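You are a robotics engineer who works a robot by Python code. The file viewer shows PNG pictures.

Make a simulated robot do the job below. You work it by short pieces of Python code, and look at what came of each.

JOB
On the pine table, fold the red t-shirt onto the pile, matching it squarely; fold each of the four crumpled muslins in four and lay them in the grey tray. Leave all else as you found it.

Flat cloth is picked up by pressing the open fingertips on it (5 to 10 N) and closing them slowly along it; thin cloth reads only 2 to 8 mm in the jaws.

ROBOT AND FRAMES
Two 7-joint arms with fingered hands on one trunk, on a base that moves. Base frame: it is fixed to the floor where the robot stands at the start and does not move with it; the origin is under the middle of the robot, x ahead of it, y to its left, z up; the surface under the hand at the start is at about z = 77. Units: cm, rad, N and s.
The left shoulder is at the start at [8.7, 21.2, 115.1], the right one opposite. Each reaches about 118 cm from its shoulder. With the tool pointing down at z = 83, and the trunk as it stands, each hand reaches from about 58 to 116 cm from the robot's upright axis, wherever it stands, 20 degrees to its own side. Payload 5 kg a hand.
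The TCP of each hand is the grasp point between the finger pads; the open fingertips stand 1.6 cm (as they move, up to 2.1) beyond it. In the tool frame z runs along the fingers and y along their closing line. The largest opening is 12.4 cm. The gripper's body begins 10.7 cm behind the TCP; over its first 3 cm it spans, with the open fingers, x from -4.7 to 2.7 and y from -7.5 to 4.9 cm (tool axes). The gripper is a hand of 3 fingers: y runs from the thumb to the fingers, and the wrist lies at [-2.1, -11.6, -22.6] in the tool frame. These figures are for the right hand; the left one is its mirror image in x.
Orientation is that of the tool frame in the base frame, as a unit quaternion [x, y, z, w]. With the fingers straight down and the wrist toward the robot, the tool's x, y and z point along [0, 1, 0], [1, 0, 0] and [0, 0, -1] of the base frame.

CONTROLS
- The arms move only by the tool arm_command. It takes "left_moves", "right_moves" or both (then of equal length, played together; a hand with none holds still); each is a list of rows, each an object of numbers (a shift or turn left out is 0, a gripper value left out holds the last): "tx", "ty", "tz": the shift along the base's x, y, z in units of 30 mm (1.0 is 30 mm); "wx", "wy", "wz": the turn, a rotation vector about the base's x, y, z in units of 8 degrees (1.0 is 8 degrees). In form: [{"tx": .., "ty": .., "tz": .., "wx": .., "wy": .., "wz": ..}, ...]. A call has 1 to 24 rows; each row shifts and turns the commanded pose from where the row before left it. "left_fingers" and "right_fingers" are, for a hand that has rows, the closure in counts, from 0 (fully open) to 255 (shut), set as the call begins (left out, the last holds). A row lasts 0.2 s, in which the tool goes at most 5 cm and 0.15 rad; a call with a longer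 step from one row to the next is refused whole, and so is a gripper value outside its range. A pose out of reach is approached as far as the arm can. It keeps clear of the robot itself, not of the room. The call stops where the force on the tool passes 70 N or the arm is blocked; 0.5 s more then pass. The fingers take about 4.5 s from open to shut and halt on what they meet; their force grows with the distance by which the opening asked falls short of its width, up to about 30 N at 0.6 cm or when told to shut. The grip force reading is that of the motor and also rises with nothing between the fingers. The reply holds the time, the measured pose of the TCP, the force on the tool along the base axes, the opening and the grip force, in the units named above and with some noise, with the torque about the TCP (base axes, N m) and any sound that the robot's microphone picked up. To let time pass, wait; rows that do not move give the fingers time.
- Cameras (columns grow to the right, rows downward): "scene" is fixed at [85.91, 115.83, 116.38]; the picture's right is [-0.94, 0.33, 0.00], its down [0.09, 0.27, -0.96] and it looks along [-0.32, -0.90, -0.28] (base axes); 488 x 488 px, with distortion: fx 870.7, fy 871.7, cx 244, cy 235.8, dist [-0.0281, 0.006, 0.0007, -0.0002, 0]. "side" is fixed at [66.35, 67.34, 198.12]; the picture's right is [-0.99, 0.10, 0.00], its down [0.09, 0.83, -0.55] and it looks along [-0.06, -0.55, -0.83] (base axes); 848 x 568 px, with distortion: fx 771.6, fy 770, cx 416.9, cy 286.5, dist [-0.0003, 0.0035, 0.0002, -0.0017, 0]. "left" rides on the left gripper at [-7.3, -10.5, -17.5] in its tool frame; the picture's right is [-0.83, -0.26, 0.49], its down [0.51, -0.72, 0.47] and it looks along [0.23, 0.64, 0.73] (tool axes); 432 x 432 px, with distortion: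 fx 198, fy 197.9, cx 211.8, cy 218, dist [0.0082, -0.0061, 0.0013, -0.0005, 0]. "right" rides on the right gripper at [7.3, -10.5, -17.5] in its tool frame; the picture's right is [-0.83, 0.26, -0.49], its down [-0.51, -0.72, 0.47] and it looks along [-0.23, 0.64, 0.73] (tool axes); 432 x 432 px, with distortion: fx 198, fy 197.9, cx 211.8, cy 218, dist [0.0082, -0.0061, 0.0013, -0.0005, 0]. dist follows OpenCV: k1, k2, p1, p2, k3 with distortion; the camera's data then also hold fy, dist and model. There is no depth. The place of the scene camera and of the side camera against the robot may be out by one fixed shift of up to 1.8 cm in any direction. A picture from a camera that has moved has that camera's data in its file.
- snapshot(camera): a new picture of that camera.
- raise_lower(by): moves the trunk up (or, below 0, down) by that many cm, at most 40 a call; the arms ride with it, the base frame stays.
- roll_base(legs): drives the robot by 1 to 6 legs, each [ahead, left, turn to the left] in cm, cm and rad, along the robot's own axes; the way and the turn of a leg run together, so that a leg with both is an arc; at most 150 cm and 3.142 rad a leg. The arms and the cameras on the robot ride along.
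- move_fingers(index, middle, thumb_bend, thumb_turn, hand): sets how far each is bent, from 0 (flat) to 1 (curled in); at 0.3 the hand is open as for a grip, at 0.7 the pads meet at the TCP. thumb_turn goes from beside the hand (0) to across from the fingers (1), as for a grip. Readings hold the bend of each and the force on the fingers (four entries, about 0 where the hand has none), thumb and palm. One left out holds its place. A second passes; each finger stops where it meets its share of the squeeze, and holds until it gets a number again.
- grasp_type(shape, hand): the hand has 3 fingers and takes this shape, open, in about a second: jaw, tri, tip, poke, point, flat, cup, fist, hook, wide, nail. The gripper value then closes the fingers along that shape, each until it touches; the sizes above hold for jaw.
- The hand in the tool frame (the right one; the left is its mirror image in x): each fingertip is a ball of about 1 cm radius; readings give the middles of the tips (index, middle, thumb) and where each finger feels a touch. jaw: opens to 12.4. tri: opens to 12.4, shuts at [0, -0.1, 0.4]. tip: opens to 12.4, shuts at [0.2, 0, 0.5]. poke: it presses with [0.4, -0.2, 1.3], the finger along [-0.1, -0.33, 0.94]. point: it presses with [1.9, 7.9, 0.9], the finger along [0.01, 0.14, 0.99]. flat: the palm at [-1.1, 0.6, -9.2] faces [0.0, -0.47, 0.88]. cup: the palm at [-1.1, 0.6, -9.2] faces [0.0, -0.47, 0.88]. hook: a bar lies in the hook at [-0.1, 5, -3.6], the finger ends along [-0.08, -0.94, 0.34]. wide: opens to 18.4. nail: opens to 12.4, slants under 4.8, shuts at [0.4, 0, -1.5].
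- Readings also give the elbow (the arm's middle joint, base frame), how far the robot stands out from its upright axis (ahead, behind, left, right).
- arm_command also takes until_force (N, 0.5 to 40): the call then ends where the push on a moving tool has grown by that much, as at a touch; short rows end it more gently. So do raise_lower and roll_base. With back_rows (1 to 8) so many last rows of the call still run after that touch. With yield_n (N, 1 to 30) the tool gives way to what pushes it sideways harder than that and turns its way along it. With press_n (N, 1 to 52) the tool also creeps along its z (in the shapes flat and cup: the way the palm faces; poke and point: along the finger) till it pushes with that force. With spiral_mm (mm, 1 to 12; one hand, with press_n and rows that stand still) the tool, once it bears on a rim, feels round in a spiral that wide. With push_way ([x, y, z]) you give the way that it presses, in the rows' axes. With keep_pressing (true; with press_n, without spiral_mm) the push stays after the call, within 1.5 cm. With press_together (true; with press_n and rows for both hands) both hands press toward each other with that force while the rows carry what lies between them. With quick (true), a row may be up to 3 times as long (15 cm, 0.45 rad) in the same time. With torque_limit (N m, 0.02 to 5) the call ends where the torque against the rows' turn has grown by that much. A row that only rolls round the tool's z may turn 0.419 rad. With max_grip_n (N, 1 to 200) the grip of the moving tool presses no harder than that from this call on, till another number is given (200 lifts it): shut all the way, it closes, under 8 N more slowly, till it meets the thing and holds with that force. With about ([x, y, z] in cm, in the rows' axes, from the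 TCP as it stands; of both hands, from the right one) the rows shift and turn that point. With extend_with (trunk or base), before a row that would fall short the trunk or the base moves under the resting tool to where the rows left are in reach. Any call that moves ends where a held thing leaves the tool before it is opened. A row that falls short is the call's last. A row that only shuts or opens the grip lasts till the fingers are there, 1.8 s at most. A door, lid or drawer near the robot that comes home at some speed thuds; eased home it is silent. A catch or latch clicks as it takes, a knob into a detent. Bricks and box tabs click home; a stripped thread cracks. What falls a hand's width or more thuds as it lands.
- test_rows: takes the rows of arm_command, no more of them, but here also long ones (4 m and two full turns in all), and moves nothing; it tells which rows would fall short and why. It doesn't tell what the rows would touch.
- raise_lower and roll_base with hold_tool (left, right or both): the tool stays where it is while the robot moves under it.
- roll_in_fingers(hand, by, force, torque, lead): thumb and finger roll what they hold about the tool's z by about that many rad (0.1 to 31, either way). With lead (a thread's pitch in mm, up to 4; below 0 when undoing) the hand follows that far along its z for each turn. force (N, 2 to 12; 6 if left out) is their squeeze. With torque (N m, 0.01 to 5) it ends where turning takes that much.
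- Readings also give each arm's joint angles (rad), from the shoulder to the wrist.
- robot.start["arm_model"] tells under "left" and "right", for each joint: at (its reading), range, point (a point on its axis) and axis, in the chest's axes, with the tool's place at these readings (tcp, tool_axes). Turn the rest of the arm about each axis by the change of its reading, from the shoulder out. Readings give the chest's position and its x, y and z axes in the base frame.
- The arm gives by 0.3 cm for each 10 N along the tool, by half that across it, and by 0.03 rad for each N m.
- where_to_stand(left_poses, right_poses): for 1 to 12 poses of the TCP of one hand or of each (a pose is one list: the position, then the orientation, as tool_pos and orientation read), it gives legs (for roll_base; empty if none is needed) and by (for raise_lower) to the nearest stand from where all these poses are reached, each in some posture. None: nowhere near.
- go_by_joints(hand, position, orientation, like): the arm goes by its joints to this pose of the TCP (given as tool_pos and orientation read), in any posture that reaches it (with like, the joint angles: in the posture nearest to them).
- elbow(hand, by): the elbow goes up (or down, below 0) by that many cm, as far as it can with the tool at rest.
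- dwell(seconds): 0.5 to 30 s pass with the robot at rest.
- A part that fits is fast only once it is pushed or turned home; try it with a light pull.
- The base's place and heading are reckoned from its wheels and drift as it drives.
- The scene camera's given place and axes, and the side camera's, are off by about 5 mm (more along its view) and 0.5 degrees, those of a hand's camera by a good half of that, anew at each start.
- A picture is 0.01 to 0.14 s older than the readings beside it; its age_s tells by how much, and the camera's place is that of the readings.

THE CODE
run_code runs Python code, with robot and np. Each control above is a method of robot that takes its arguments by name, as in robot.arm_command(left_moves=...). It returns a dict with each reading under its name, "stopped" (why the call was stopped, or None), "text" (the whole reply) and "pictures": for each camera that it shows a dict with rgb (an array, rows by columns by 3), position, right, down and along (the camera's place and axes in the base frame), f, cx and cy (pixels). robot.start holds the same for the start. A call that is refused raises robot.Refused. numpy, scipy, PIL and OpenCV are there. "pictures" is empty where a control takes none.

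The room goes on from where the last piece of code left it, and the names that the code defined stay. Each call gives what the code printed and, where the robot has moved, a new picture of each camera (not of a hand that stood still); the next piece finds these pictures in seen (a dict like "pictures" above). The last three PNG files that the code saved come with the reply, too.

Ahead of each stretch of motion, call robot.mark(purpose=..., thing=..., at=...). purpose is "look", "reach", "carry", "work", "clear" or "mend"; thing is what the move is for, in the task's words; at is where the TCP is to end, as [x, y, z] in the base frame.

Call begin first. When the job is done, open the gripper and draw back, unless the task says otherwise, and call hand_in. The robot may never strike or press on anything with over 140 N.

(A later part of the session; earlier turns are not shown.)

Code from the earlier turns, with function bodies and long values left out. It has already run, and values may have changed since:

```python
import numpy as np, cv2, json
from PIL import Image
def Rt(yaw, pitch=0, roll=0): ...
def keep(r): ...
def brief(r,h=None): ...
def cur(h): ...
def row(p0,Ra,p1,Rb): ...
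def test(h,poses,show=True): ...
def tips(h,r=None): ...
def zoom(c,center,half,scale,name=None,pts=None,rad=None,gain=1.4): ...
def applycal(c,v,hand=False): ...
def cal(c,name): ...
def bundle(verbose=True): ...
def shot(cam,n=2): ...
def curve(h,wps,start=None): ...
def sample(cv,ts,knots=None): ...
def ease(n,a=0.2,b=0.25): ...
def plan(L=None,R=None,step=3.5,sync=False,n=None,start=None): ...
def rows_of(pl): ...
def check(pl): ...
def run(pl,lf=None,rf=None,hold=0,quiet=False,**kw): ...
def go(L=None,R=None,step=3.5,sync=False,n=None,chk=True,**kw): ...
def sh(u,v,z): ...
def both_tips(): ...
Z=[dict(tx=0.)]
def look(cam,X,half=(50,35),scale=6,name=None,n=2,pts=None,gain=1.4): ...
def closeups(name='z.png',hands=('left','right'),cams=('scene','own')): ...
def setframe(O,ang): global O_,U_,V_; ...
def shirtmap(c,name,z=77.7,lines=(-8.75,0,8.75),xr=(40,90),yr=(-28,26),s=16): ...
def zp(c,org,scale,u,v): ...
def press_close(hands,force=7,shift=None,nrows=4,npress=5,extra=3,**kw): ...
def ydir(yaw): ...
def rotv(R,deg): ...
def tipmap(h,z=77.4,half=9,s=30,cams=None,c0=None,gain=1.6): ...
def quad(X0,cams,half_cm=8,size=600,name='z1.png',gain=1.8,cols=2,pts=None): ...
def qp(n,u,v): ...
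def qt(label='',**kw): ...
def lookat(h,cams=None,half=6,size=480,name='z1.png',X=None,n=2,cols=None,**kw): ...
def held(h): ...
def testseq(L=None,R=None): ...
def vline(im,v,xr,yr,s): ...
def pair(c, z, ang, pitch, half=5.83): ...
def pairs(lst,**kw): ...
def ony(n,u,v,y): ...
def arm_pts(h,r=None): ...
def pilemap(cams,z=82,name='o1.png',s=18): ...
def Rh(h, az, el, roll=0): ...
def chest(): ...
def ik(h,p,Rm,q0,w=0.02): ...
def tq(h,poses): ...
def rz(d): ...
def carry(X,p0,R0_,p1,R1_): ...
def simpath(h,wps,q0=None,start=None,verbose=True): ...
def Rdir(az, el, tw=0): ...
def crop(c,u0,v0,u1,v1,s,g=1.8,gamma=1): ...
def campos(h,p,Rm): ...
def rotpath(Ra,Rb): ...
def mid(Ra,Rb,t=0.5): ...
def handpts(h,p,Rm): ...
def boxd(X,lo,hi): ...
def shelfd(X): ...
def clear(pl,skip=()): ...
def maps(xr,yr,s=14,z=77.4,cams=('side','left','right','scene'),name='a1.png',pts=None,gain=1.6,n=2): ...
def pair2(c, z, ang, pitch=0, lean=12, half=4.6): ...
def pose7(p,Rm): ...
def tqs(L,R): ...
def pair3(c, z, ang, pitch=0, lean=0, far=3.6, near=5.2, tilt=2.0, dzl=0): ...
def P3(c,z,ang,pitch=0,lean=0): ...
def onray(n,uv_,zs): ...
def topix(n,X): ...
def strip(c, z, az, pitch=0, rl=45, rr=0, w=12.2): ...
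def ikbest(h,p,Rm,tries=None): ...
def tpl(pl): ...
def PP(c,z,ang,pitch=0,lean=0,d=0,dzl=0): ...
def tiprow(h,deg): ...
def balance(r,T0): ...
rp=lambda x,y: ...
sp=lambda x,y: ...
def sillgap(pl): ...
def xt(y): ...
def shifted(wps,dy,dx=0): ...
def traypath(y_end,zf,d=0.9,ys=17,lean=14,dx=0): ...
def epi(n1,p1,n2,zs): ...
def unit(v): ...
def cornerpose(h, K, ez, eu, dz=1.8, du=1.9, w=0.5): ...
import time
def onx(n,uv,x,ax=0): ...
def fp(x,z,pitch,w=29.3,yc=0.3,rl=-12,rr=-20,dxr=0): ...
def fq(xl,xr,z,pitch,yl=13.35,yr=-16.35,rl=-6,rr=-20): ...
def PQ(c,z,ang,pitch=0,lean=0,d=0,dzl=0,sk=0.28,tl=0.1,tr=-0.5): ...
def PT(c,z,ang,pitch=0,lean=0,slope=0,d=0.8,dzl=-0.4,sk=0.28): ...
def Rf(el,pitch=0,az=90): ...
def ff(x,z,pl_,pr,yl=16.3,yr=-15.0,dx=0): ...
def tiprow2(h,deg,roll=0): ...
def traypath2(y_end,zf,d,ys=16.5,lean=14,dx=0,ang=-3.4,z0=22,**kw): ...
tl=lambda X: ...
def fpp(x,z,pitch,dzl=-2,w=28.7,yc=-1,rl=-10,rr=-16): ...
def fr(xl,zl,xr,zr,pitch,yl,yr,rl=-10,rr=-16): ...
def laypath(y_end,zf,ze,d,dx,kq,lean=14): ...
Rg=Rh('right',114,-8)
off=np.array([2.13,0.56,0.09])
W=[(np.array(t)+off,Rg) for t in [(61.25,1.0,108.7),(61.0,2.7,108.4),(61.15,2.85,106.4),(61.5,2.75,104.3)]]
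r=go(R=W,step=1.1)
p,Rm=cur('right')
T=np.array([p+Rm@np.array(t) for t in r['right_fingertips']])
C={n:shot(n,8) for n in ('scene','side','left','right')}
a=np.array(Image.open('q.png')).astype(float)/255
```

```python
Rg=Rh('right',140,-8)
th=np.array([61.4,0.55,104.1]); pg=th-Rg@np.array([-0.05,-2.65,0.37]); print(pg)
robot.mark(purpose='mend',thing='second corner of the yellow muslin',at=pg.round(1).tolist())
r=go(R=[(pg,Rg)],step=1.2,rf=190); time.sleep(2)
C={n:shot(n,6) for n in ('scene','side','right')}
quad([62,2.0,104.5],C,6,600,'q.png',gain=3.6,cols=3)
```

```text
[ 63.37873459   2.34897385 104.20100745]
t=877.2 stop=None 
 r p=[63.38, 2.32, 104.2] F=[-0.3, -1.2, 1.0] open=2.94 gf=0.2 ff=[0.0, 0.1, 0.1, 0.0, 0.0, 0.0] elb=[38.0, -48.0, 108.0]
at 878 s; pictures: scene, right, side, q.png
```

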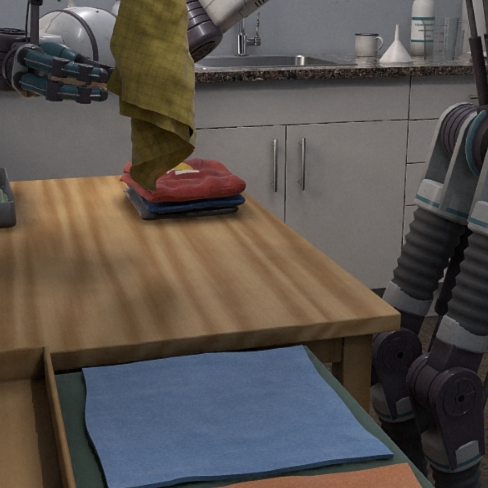

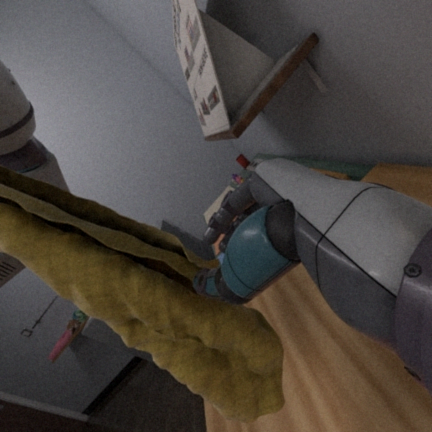

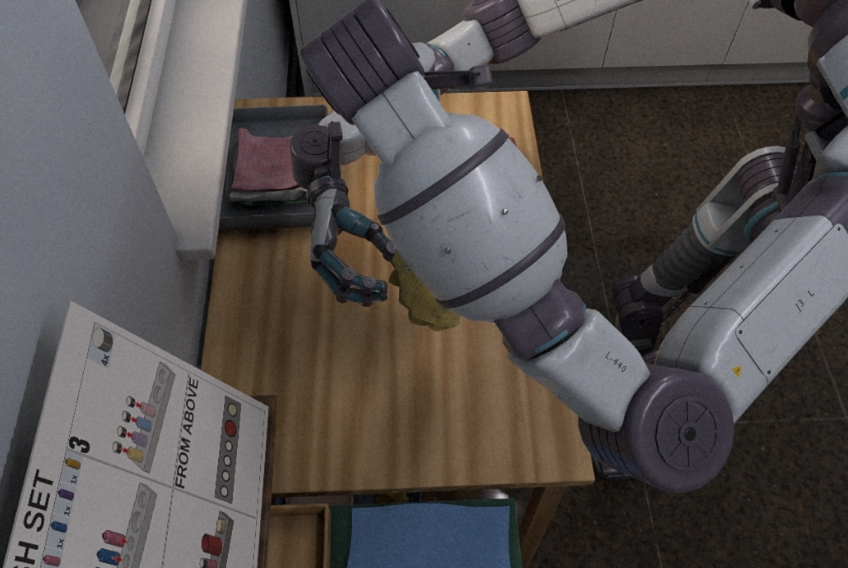

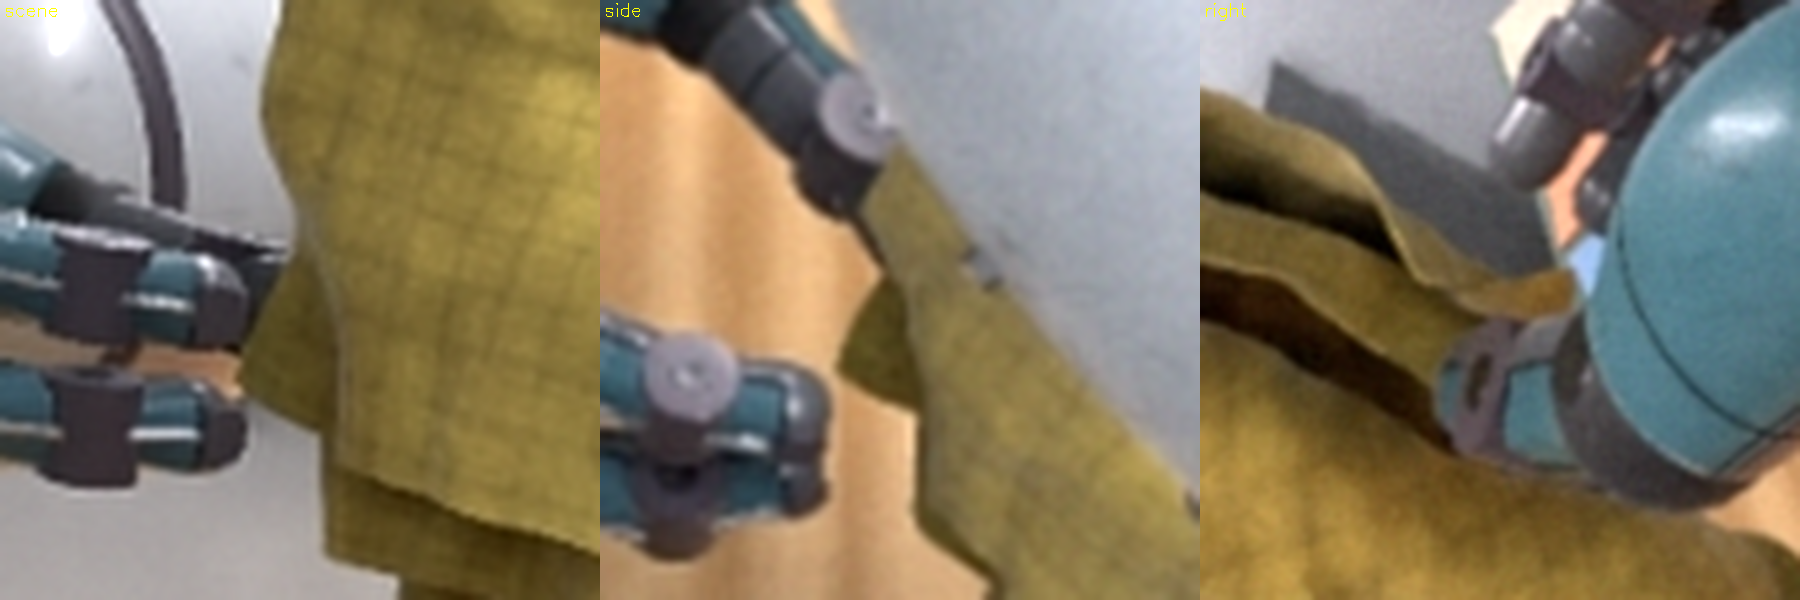

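```python
p,Rm=cur('right'); T=np.array([p+Rm@np.array(t) for t in r['right_fingertips']]); print(T.round(2))
P=[qt('corner',scene=(238,385),side=(838,368),right=(1570,272)),
qt('valley top',scene=(295,235),side=(885,275),right=(1420,283)),
qt('valley bot',scene=(325,435),side=(915,415)),
qt('crest',scene=(345,465),side=(922,500)),
qt('inner nose',scene=(327,552),side=(918,520)),
qt('bulge',scene=(262,105),side=(860,210),right=(1355,158))]
for X in P: print((Rm.T@(X-p)).round(1))
qt('index',scene=(200,300),side=(785,410)); qt('middle',scene=(200,425),side=(783,470))
for q in [(1285,275),(1435,400),(1480,320),(1500,312)]:
    print(q,[onx('right',q,y,1).tolist() for y in (0,1,2,3,4)])
```

```text
[[ 64.61   4.62 104.92]
 [ 64.82   4.46 102.61]
 [ 61.36   0.5  104.13]]
corner [ 63.37   2.59 103.27] [0.35 0.06 0.37]
valley top [ 62.04   2.04 105.97] [0.24 0.41 0.63]
valley bot [ 61.97   2.97 102.02] [0.01 0.01]
crest [ 61.98   4.75 101.64] [0.01 0.01]
inner nose [62.13  4.03 99.84] [0.1 0.1]
bulge [ 62.79   2.46 108.51] [0.14 0.06 0.19]
[-0.9  0.2  0.3]
[ 1.9 -1.1  0.6]
[-1.9 -0.4  1.8]
[-2.2  0.9  3. ]
[-4.   0.5  2.7]
[ 4.3 -0.3 -0.1]
index [ 64.6    4.48 104.88] [0.05 0.05]
middle [ 64.69   4.29 102.46] [0.02 0.02]
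(1285, 275) [[61.1, 0.0, 109.0], [60.6, 1.0, 108.7], [60.2, 2.0, 108.4], [59.7, 3.0, 108.1], [59.2, 4.0, 107.8]]
(1435, 400) [[60.5, 0.0, 105.3], [60.0, 1.0, 104.8], [59.5, 2.0, 104.3], [59.0, 3.0, 103.8], [58.5, 4.0, 103.3]]
(1480, 320) [[62.2, 0.0, 105.7], [61.8, 1.0, 105.2], [61.4, 2.0, 104.7], [61.1, 3.0, 104.2], [60.7, 4.0, 103.7]]
(1500, 312) [[62.6, 0.0, 105.5], [62.2, 1.0, 105.0], [61.8, 2.0, 104.5], [61.4, 3.0, 104.0], [61.1, 4.0, 103.4]]
at 878 s; pictures: none, as the robot has not moved
```

```python
Rg=Rh('right',157,-8)
th=np.array([61.8,0.85,103.75])
p1=th-Rg@np.array([-0.05,-2.5,0.37]); p2=th+0.25*Rg[:,1]-Rg@np.array([-0.05,-1.1,0.4]); print(p1,p2)
robot.mark(purpose='reach',thing='second corner of the yellow muslin',at=p2.round(1).tolist())
r=go(R=[(p1,Rg)],step=1.2)
d=(p2-p1)/3/5
r=keep(robot.arm_command(right_moves=[dict(tx=float(d[0]),ty=float(d[1]),tz=float(d[2]))]*5+Z*3,right_fingers=255)); brief(r,'right')
time.sleep(1)
C={n:shot(n,6) for n in ('scene','side','right')}
quad([62,2.0,104.5],C,6,600,'q.png',gain=3.6,cols=3)
```

```text
[ 63.10769457   3.01081753 103.85100745] [ 62.68570017   1.94062909 103.85518264]
t=879.2 stop=None 
 r p=[63.11, 2.89, 103.93] F=[0.1, -1.1, 1.4] open=2.94 gf=0.1 ff=[0.0, 0.0, 0.0, 0.1, 0.0, 0.0] elb=[42.0, -40.0, 111.0]
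t=881.4 stop=None 
 r p=[62.75, 1.94, 103.94] F=[-0.1, -0.8, 1.1] open=0.00 gf=29.6 ff=[0.1, 0.0, 0.1, 0.0, 0.0, 0.1] elb=[42.0, -41.0, 111.0]
at 883 s; pictures: scene, right, side, q.png
```

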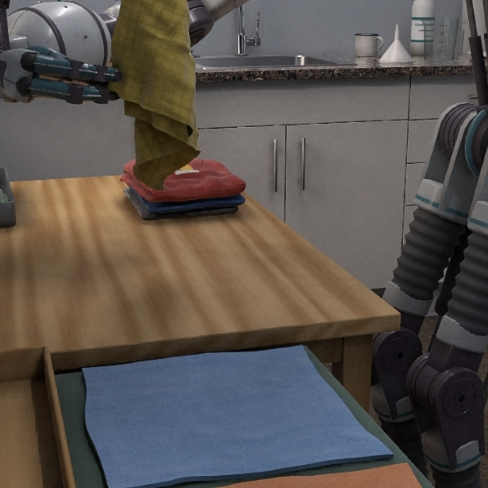

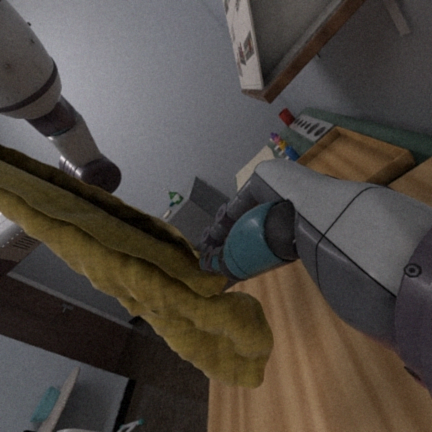

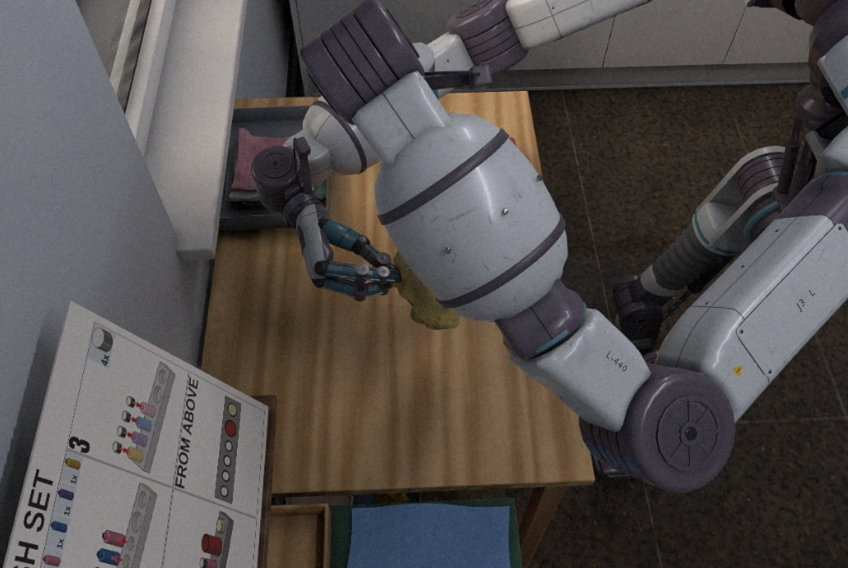

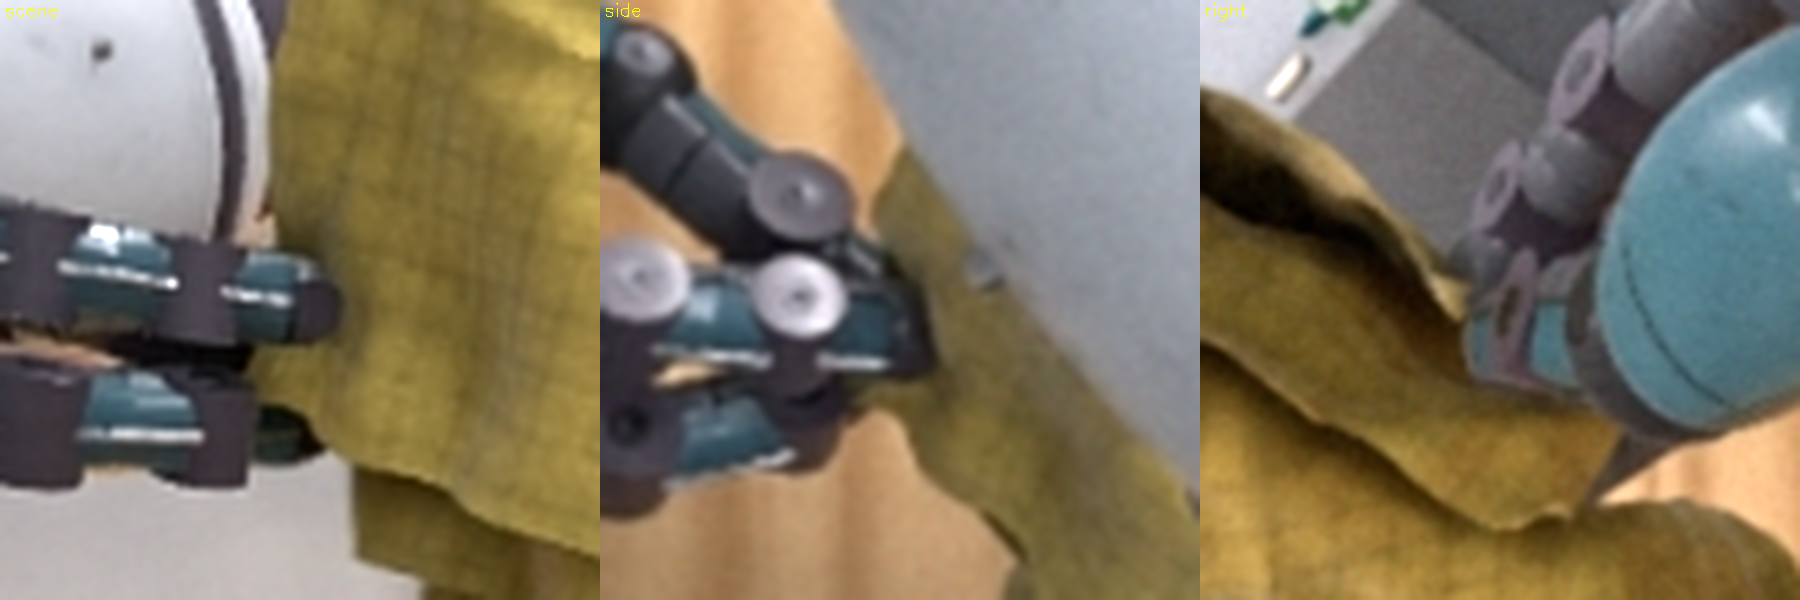

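```python
Lw=[([58,5,129],Rt(-62,0,-10)),([57,9,123.5],Rt(-28,2,-10)),([56,12,118],Rt(-6,4,-10))]
Rw=[([63.5,-7,108.5],Rh('right',122,-12)),([59.5,-12.5,114],Rh('right',110,-40)),([56,-14,117],Rt(0,-5,22))]
simpath('left',Lw); simpath('right',Rw+[([55.5,-15.3,112.5],Rt(0,5,-8))])
pl=plan(L=Lw,R=Rw,sync=True,step=2.5); print(tpl(pl),len(pl['left'][0])); clear(pl)
print(np.linalg.norm(pl['left'][0]-pl['right'][0],axis=1).round(1))
```

```text
l [ 58.   5. 129.] e=0.00 q [ 1.38  0.89 -0.71  1.93  1.75 -1.54 -0.04] elb [ 33.  45. 126.] wr [ 58.  18. 151.]
l [ 57.    9.  123.5] e=0.00 q [ 1.21  1.11 -0.69  2.18  1.41 -1.33  0.52] elb [ 23.  51. 126.] wr [ 49.  20. 145.]
l [ 56.  12. 118.] e=0.00 q [ 1.07  1.22 -0.71  2.34  1.08 -1.3   0.96] elb [ 18.  53. 126.] wr [ 44.  19. 139.]
r [ 63.5  -7.  108.5] e=0.00 q [ 1.01  0.68 -1.    1.64  2.26 -0.73  0.15] elb [ 32. -61. 111.] wr [ 66. -32. 111.]
r [ 59.5 -12.5 114. ] e=0.00 q [ 1.29  0.95 -1.2   2.06  1.46 -0.65  0.93] elb [ 30. -70. 123.] wr [ 55. -34. 127.]
r [ 56. -14. 117.] e=0.00 q [ 1.55  0.85 -1.28  2.28  1.03 -1.35  1.57] elb [ 36. -67. 130.] wr [ 46. -24. 138.]
r [ 55.5 -15.3 112.5] e=0.00 q [ 1.68  0.64 -1.53  2.3   0.77 -1.78  1.53] elb [ 43. -59. 132.] wr [ 42. -14. 134.]
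OK 16
left {}
right {}
[27.5 27.2 26.5 25.7 25.  24.5 24.  23.5 23.4 23.5 23.9 24.4 25.  25.6
 25.9 26. ]
at 883 s; pictures: scene, side
```

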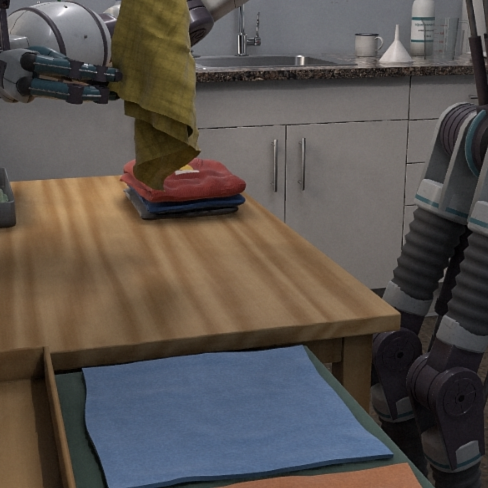

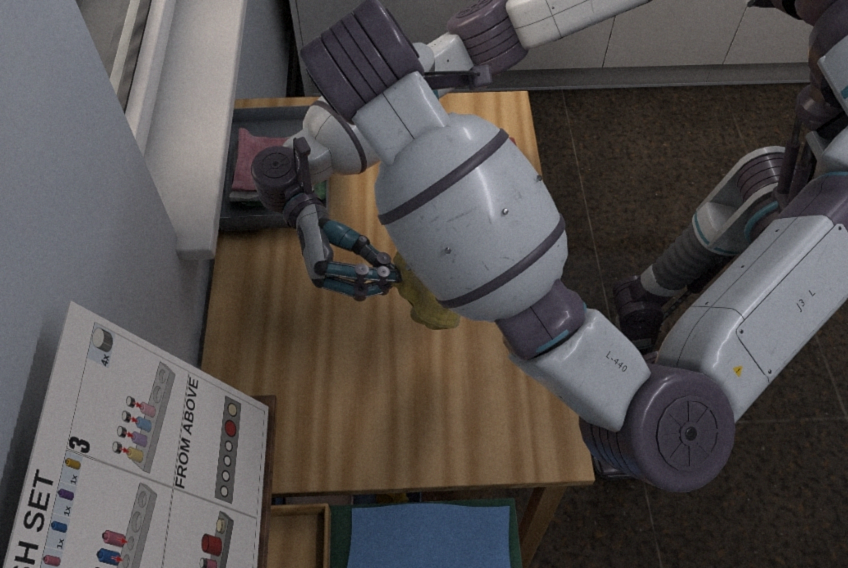

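```python
robot.mark(purpose='work',thing='yellow muslin (spread it between both corners)',at=[56,-14,117])
r=run(pl); time.sleep(3)
C={n:shot(n,4) for n in ('scene','side','left','right')}
quad([56,-1,102],C,24,800,'q.png',gain=2.2)
```

```text
t=886.3 stop=None 
 l p=[56.01, 12.0, 117.95] F=[-0.8, 0.1, 0.7] open=0.00 gf=30.1 ff=[0.1, 0.0, 0.1, 0.1, 0.0, 0.0] elb=[18.0, 54.0, 127.0] 
 r p=[56.04, -13.96, 116.99] F=[-0.7, 0.2, 0.6] open=0.00 gf=29.6 ff=[0.0, 0.0, 0.0, 0.0, 0.0, 0.0] elb=[36.0, -67.0, 133.0]
at 889 s; pictures: scene, right, left, side, q.png
```

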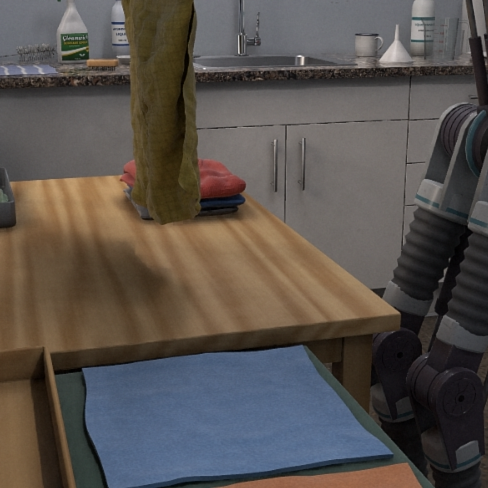

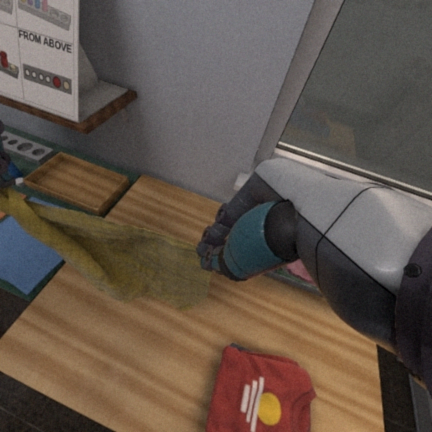

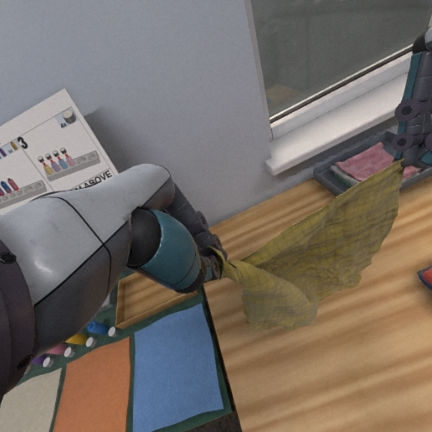

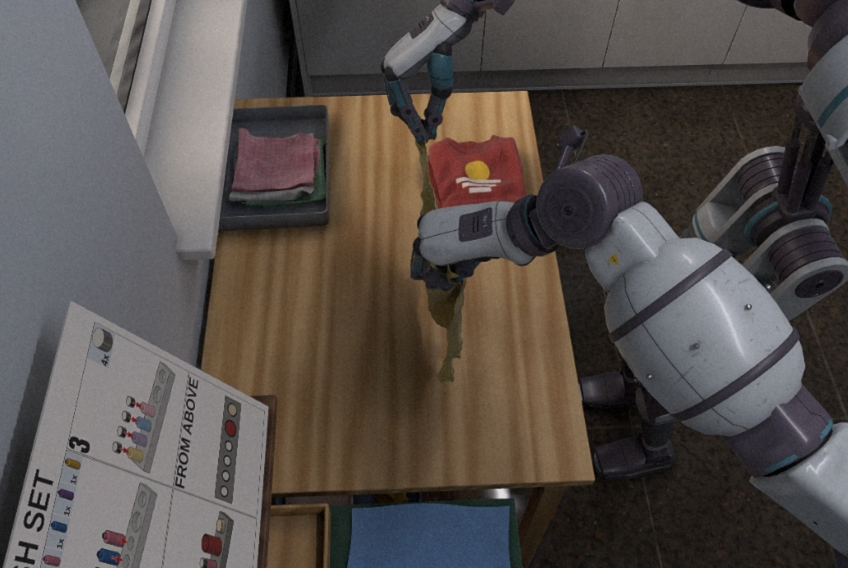

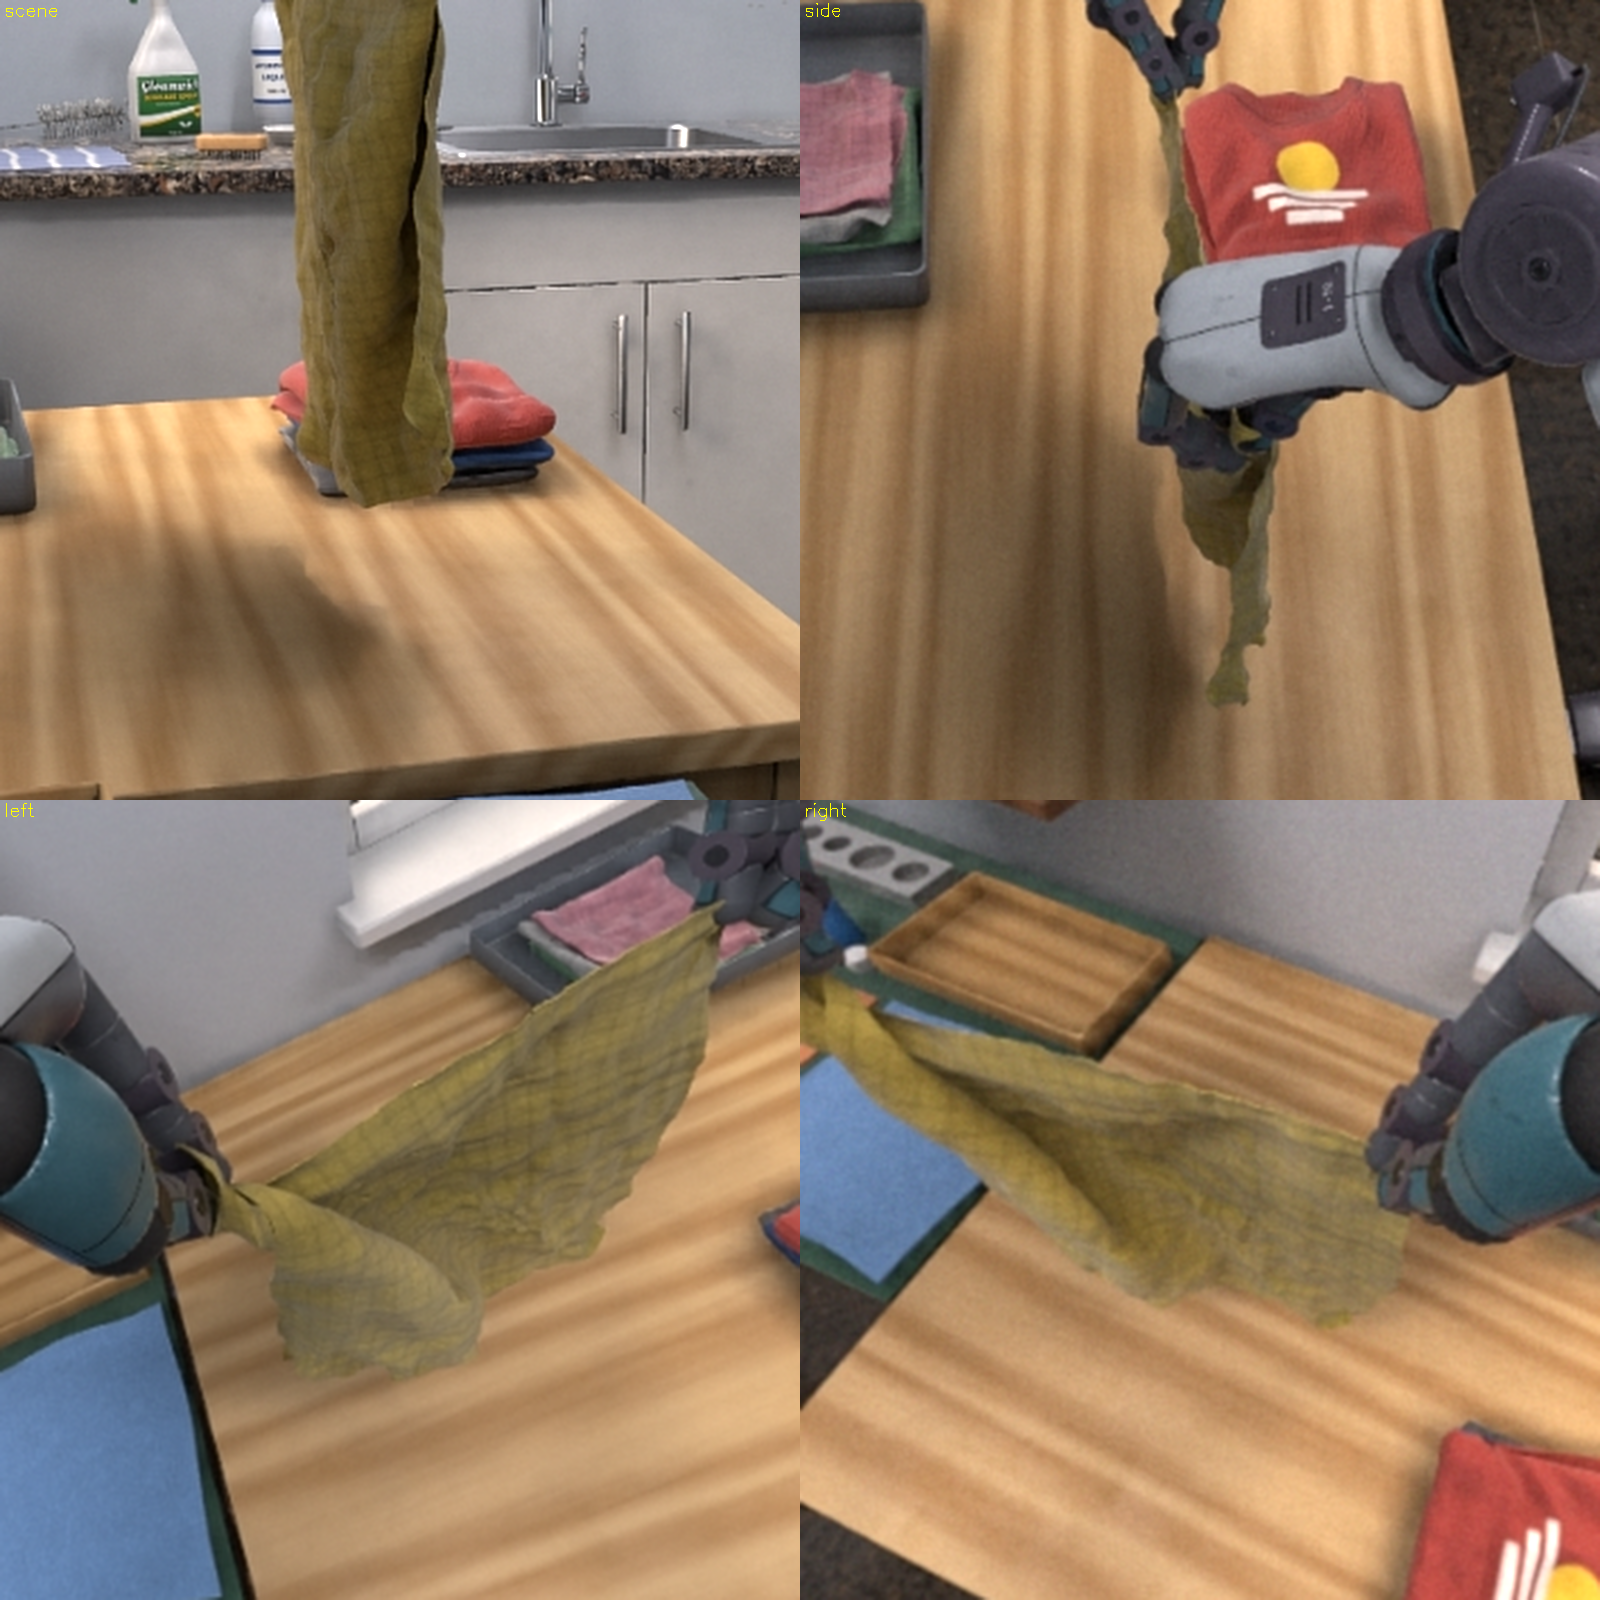

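```python
def dr(x,z,yl,pl_,yr,pr,rr,yawl,dzl=0.5):
    return ([x,yl,z+dzl],Rt(yawl,pl_,0)),([x,yr,z],Rt(0,pr,rr))
for x0,xe in ((50,78),(49,77)):
    W=[dr(x0+2,114,11.5,5,-17,0,20,-55),dr(x0,110.3,11.5,8,-17.5,0,20,-75),dr(x0+5,107,11.5,8,-17.5,4,20,-75),dr(x0+12,101,11.5,8,-17.5,8,20,-72),dr(x0+20,92.5,11.5,8,-17.5,12,20,-66),dr(xe,82.5,11.5,8,-17.5,15,20,-58)]
    Lw=[w[0] for w in W]; Rw=[w[1] for w in W]
    pl=plan(L=Lw,R=Rw,sync=True,step=3); print(tpl(pl),len(pl['left'][0])); clear(pl)
    simpath('left',Lw); simpath('right',Rw)
for x in (48,50,52):
    print(x,tqs([([x,11,79.1],Rt(-3,0,0))],[([x,-17.5,79.1],Rt(-3,0,0))]))
```

```text
OK 38
left {'shelf': (-0.3, 'wrist', 37)}
right {'sill': (7.3, 'knuckle', 37), 'table': (7.7, 'thumb', 37)}
l [ 52.   11.5 114.5] e=0.00 q [ 1.03  1.29 -0.74  2.25  1.56 -1.04 -0.1 ] elb [ 15.  55. 127.] wr [ 46.  24. 136.]
l [ 50.   11.5 110.8] e=0.00 q [ 0.93  1.28 -0.72  2.17  1.83 -1.04 -0.62] elb [ 15.  54. 126.] wr [ 48.  26. 132.]
l [ 55.   11.5 107.5] e=0.00 q [ 0.95  1.18 -0.76  2.04  1.79 -1.07 -0.67] elb [ 18.  52. 123.] wr [ 53.  26. 128.]
l [ 62.   11.5 101.5] e=0.00 q [ 0.96  1.04 -0.82  1.85  1.71 -1.06 -0.73] elb [ 22.  49. 119.] wr [ 60.  26. 122.]
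l [70.  11.5 93. ] e=0.00 q [ 0.96  0.89 -0.86  1.59  1.62 -0.99 -0.79] elb [ 26.  45. 114.] wr [ 66.  26. 114.]
l [78.  11.5 83. ] e=0.00 q [ 0.97  0.71 -0.89  1.26  1.57 -0.88 -0.87] elb [ 30.  38. 110.] wr [ 72.  25. 104.]
r [ 52. -17. 114.] e=0.00 q [ 1.62  0.96 -1.44  2.43  0.87 -1.28  1.66] elb [ 32. -70. 132.] wr [ 40. -27. 134.]
r [ 50.  -17.5 110.3] e=0.00 q [ 1.55  0.98 -1.48  2.48  0.77 -1.27  1.69] elb [ 31. -71. 130.] wr [ 38. -27. 131.]
r [ 55.  -17.5 107. ] e=0.00 q [ 1.49  0.96 -1.52  2.37  0.63 -1.18  1.66] elb [ 31. -70. 128.] wr [ 42. -27. 127.]
r [ 62.  -17.5 101. ] e=0.00 q [ 1.41  0.91 -1.55  2.19  0.46 -1.04  1.64] elb [ 33. -69. 125.] wr [ 48. -27. 120.]
r [ 70.  -17.5  92.5] e=0.00 q [ 1.31  0.81 -1.57  1.92  0.29 -0.85  1.66] elb [ 34. -65. 120.] wr [ 54. -27. 110.]
r [ 78.  -17.5  82.5] e=0.00 q [ 1.21  0.67 -1.56  1.58  0.13 -0.64  1.7 ] elb [ 36. -60. 115.] wr [ 62. -27.  99.]
OK 38
left {'shelf': (0.7, 'wrist', 37)}
right {'table': (7.7, 'thumb', 37)}
l [ 51.   11.5 114.5] e=0.00 q [ 1.02  1.32 -0.74  2.28  1.56 -1.03 -0.09] elb [ 14.  55. 128.] wr [ 45.  24. 136.]
l [ 49.   11.5 110.8] e=0.00 q [ 0.92  1.31 -0.73  2.2   1.84 -1.02 -0.62] elb [ 14.  55. 127.] wr [ 47.  26. 132.]
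l [ 54.   11.5 107.5] e=0.00 q [ 0.94  1.2  -0.77  2.06  1.79 -1.06 -0.67] elb [ 17.  53. 123.] wr [ 52.  26. 128.]
l [ 61.   11.5 101.5] e=0.00 q [ 0.95  1.06 -0.82  1.87  1.71 -1.04 -0.72] elb [ 21.  50. 119.] wr [ 59.  26. 122.]
l [69.  11.5 93. ] e=0.00 q [ 0.95  0.91 -0.87  1.62  1.62 -0.97 -0.78] elb [ 25.  45. 114.] wr [ 65.  26. 114.]
l [77.  11.5 83. ] e=0.00 q [ 0.96  0.73 -0.9   1.3   1.57 -0.87 -0.86] elb [ 30.  39. 110.] wr [ 71.  25. 104.]
r [ 51. -17. 114.] e=0.00 q [ 1.61  0.96 -1.44  2.46  0.87 -1.3   1.67] elb [ 32. -70. 132.] wr [ 39. -27. 134.]
r [ 49.  -17.5 110.3] e=0.00 q [ 1.55  0.99 -1.49  2.5   0.76 -1.28  1.71] elb [ 31. -71. 130.] wr [ 37. -27. 131.]
r [ 54.  -17.5 107. ] e=0.00 q [ 1.49  0.97 -1.52  2.4   0.62 -1.19  1.68] elb [ 31. -70. 128.] wr [ 41. -27. 127.]
r [ 61.  -17.5 101. ] e=0.00 q [ 1.41  0.92 -1.56  2.21  0.45 -1.05  1.66] elb [ 32. -69. 125.] wr [ 47. -27. 120.]
r [ 69.  -17.5  92.5] e=0.00 q [ 1.31  0.82 -1.58  1.95  0.27 -0.86  1.67] elb [ 34. -66. 120.] wr [ 53. -27. 110.]
r [ 77.  -17.5  82.5] e=0.00 q [ 1.21  0.68 -1.57  1.6   0.11 -0.65  1.71] elb [ 36. -60. 115.] wr [ 61. -27.  99.]
48 OK
50 OK
52 OK
at 889 s; pictures: scene, side
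```

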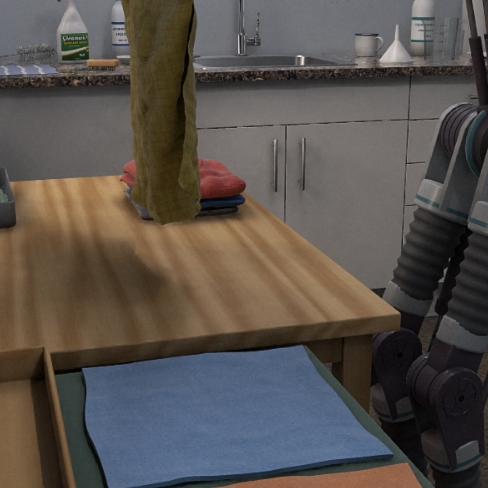

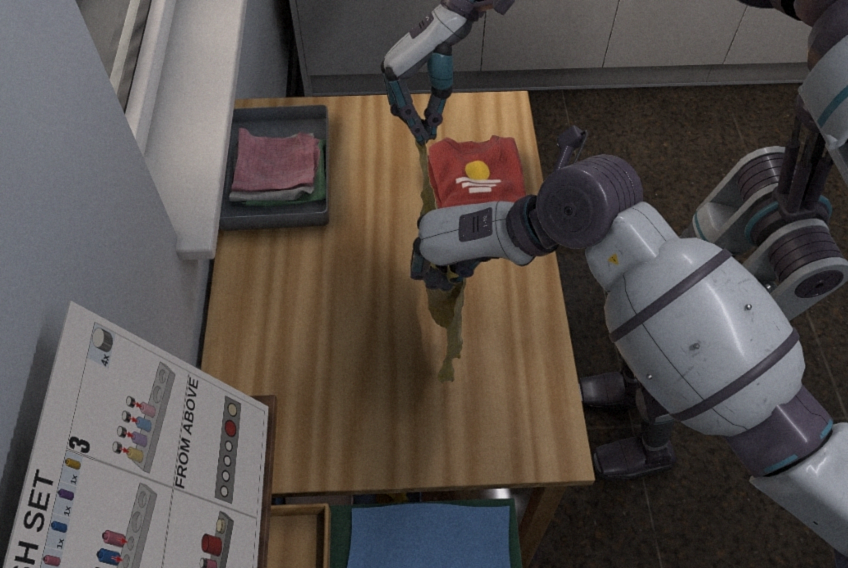

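```python
def dr(x,z,pr,rl,yl=11.8,yr=-17.3,yawl=-95,pl_=20,rr=20,dzl=0.0):
    return ([x,yl,z+dzl],Rt(yawl,pl_,rl)),([x,yr,z],Rt(0,pr,rr))
W1=[dr(52.5,115,-3,5,yr=-16,yawl=-55,pl_=10),dr(50,111.8,0,15)]
W2=[dr(51,109.3,2,15),dr(55,106.3,4,18),dr(62,100.3,8,22,pl_=16),dr(70,91.8,12,27,pl_=13,yawl=-90),dr(77.5,82.5,15,30,pl_=10,yawl=-85)]
W=W1+W2
pl=plan(L=[w[0] for w in W],R=[w[1] for w in W],sync=True,step=3); print(tpl(pl)); clear(pl); simpath('left',[w[0] for w in W])
pl=plan(L=[w[0] for w in W1],R=[w[1] for w in W1],sync=True,step=3)
robot.mark(purpose='work',thing='yellow muslin (untwist it and lay it flat)',at=[50,11.8,111.8])
if tpl(pl)=='OK':
    r=run(pl); time.sleep(3)
    C={n:shot(n,4) for n in ('scene','side','left','right')}
    quad([50,-3,96],C,24,800,'q.png',gain=2.2)
```

```text
OK
left {'shelf': (5.1, 'wrist', 37), 'table': (7.7, 'thumb', 37)}
right {'sill': (7.8, 'knuckle', 37), 'table': (7.7, 'thumb', 37)}
l [ 52.5  11.8 115. ] e=0.00 q [ 1.    1.36 -0.75  2.3   1.5  -0.89 -0.11] elb [ 13.  56. 129.] wr [ 44.  24. 135.]
l [ 50.   11.8 111.8] e=0.00 q [ 0.78  1.36 -0.65  2.13  2.2  -0.92 -1.29] elb [ 11.  56. 127.] wr [ 48.  31. 129.]
l [ 51.   11.8 109.3] e=0.00 q [ 0.77  1.32 -0.67  2.1   2.17 -0.91 -1.32] elb [ 12.  55. 126.] wr [ 49.  31. 126.]
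l [ 55.   11.8 106.3] e=0.00 q [ 0.77  1.24 -0.69  2.01  2.11 -0.9  -1.37] elb [ 14.  54. 123.] wr [ 52.  31. 123.]
l [ 62.   11.8 100.3] e=0.00 q [ 0.82  1.1  -0.76  1.85  1.96 -0.91 -1.43] elb [ 18.  51. 118.] wr [ 57.  29. 118.]
l [70.  11.8 91.8] e=0.00 q [ 0.83  0.95 -0.82  1.65  1.8  -0.79 -1.49] elb [ 22.  47. 113.] wr [ 62.  28. 110.]
l [77.5 11.8 82.5] e=0.00 q [ 0.85  0.78 -0.86  1.38  1.71 -0.7  -1.59] elb [ 26.  41. 109.] wr [ 67.  26. 101.]
t=892.3 stop=None 
 l p=[50.04, 11.62, 111.93] F=[-0.9, -3.2, 0.7] open=0.00 gf=30.1 ff=[0.0, 0.0, 0.0, 0.0, 0.1, 0.0] elb=[11.0, 56.0, 128.0] 
 r p=[49.93, -17.31, 111.74] F=[-0.7, 3.4, 0.4] open=0.00 gf=30.0 ff=[0.0, 0.0, 0.1, 0.0, 0.0, 0.0] elb=[32.0, -71.0, 131.0]
at 894 s; pictures: scene, right, left, side, q.png
```

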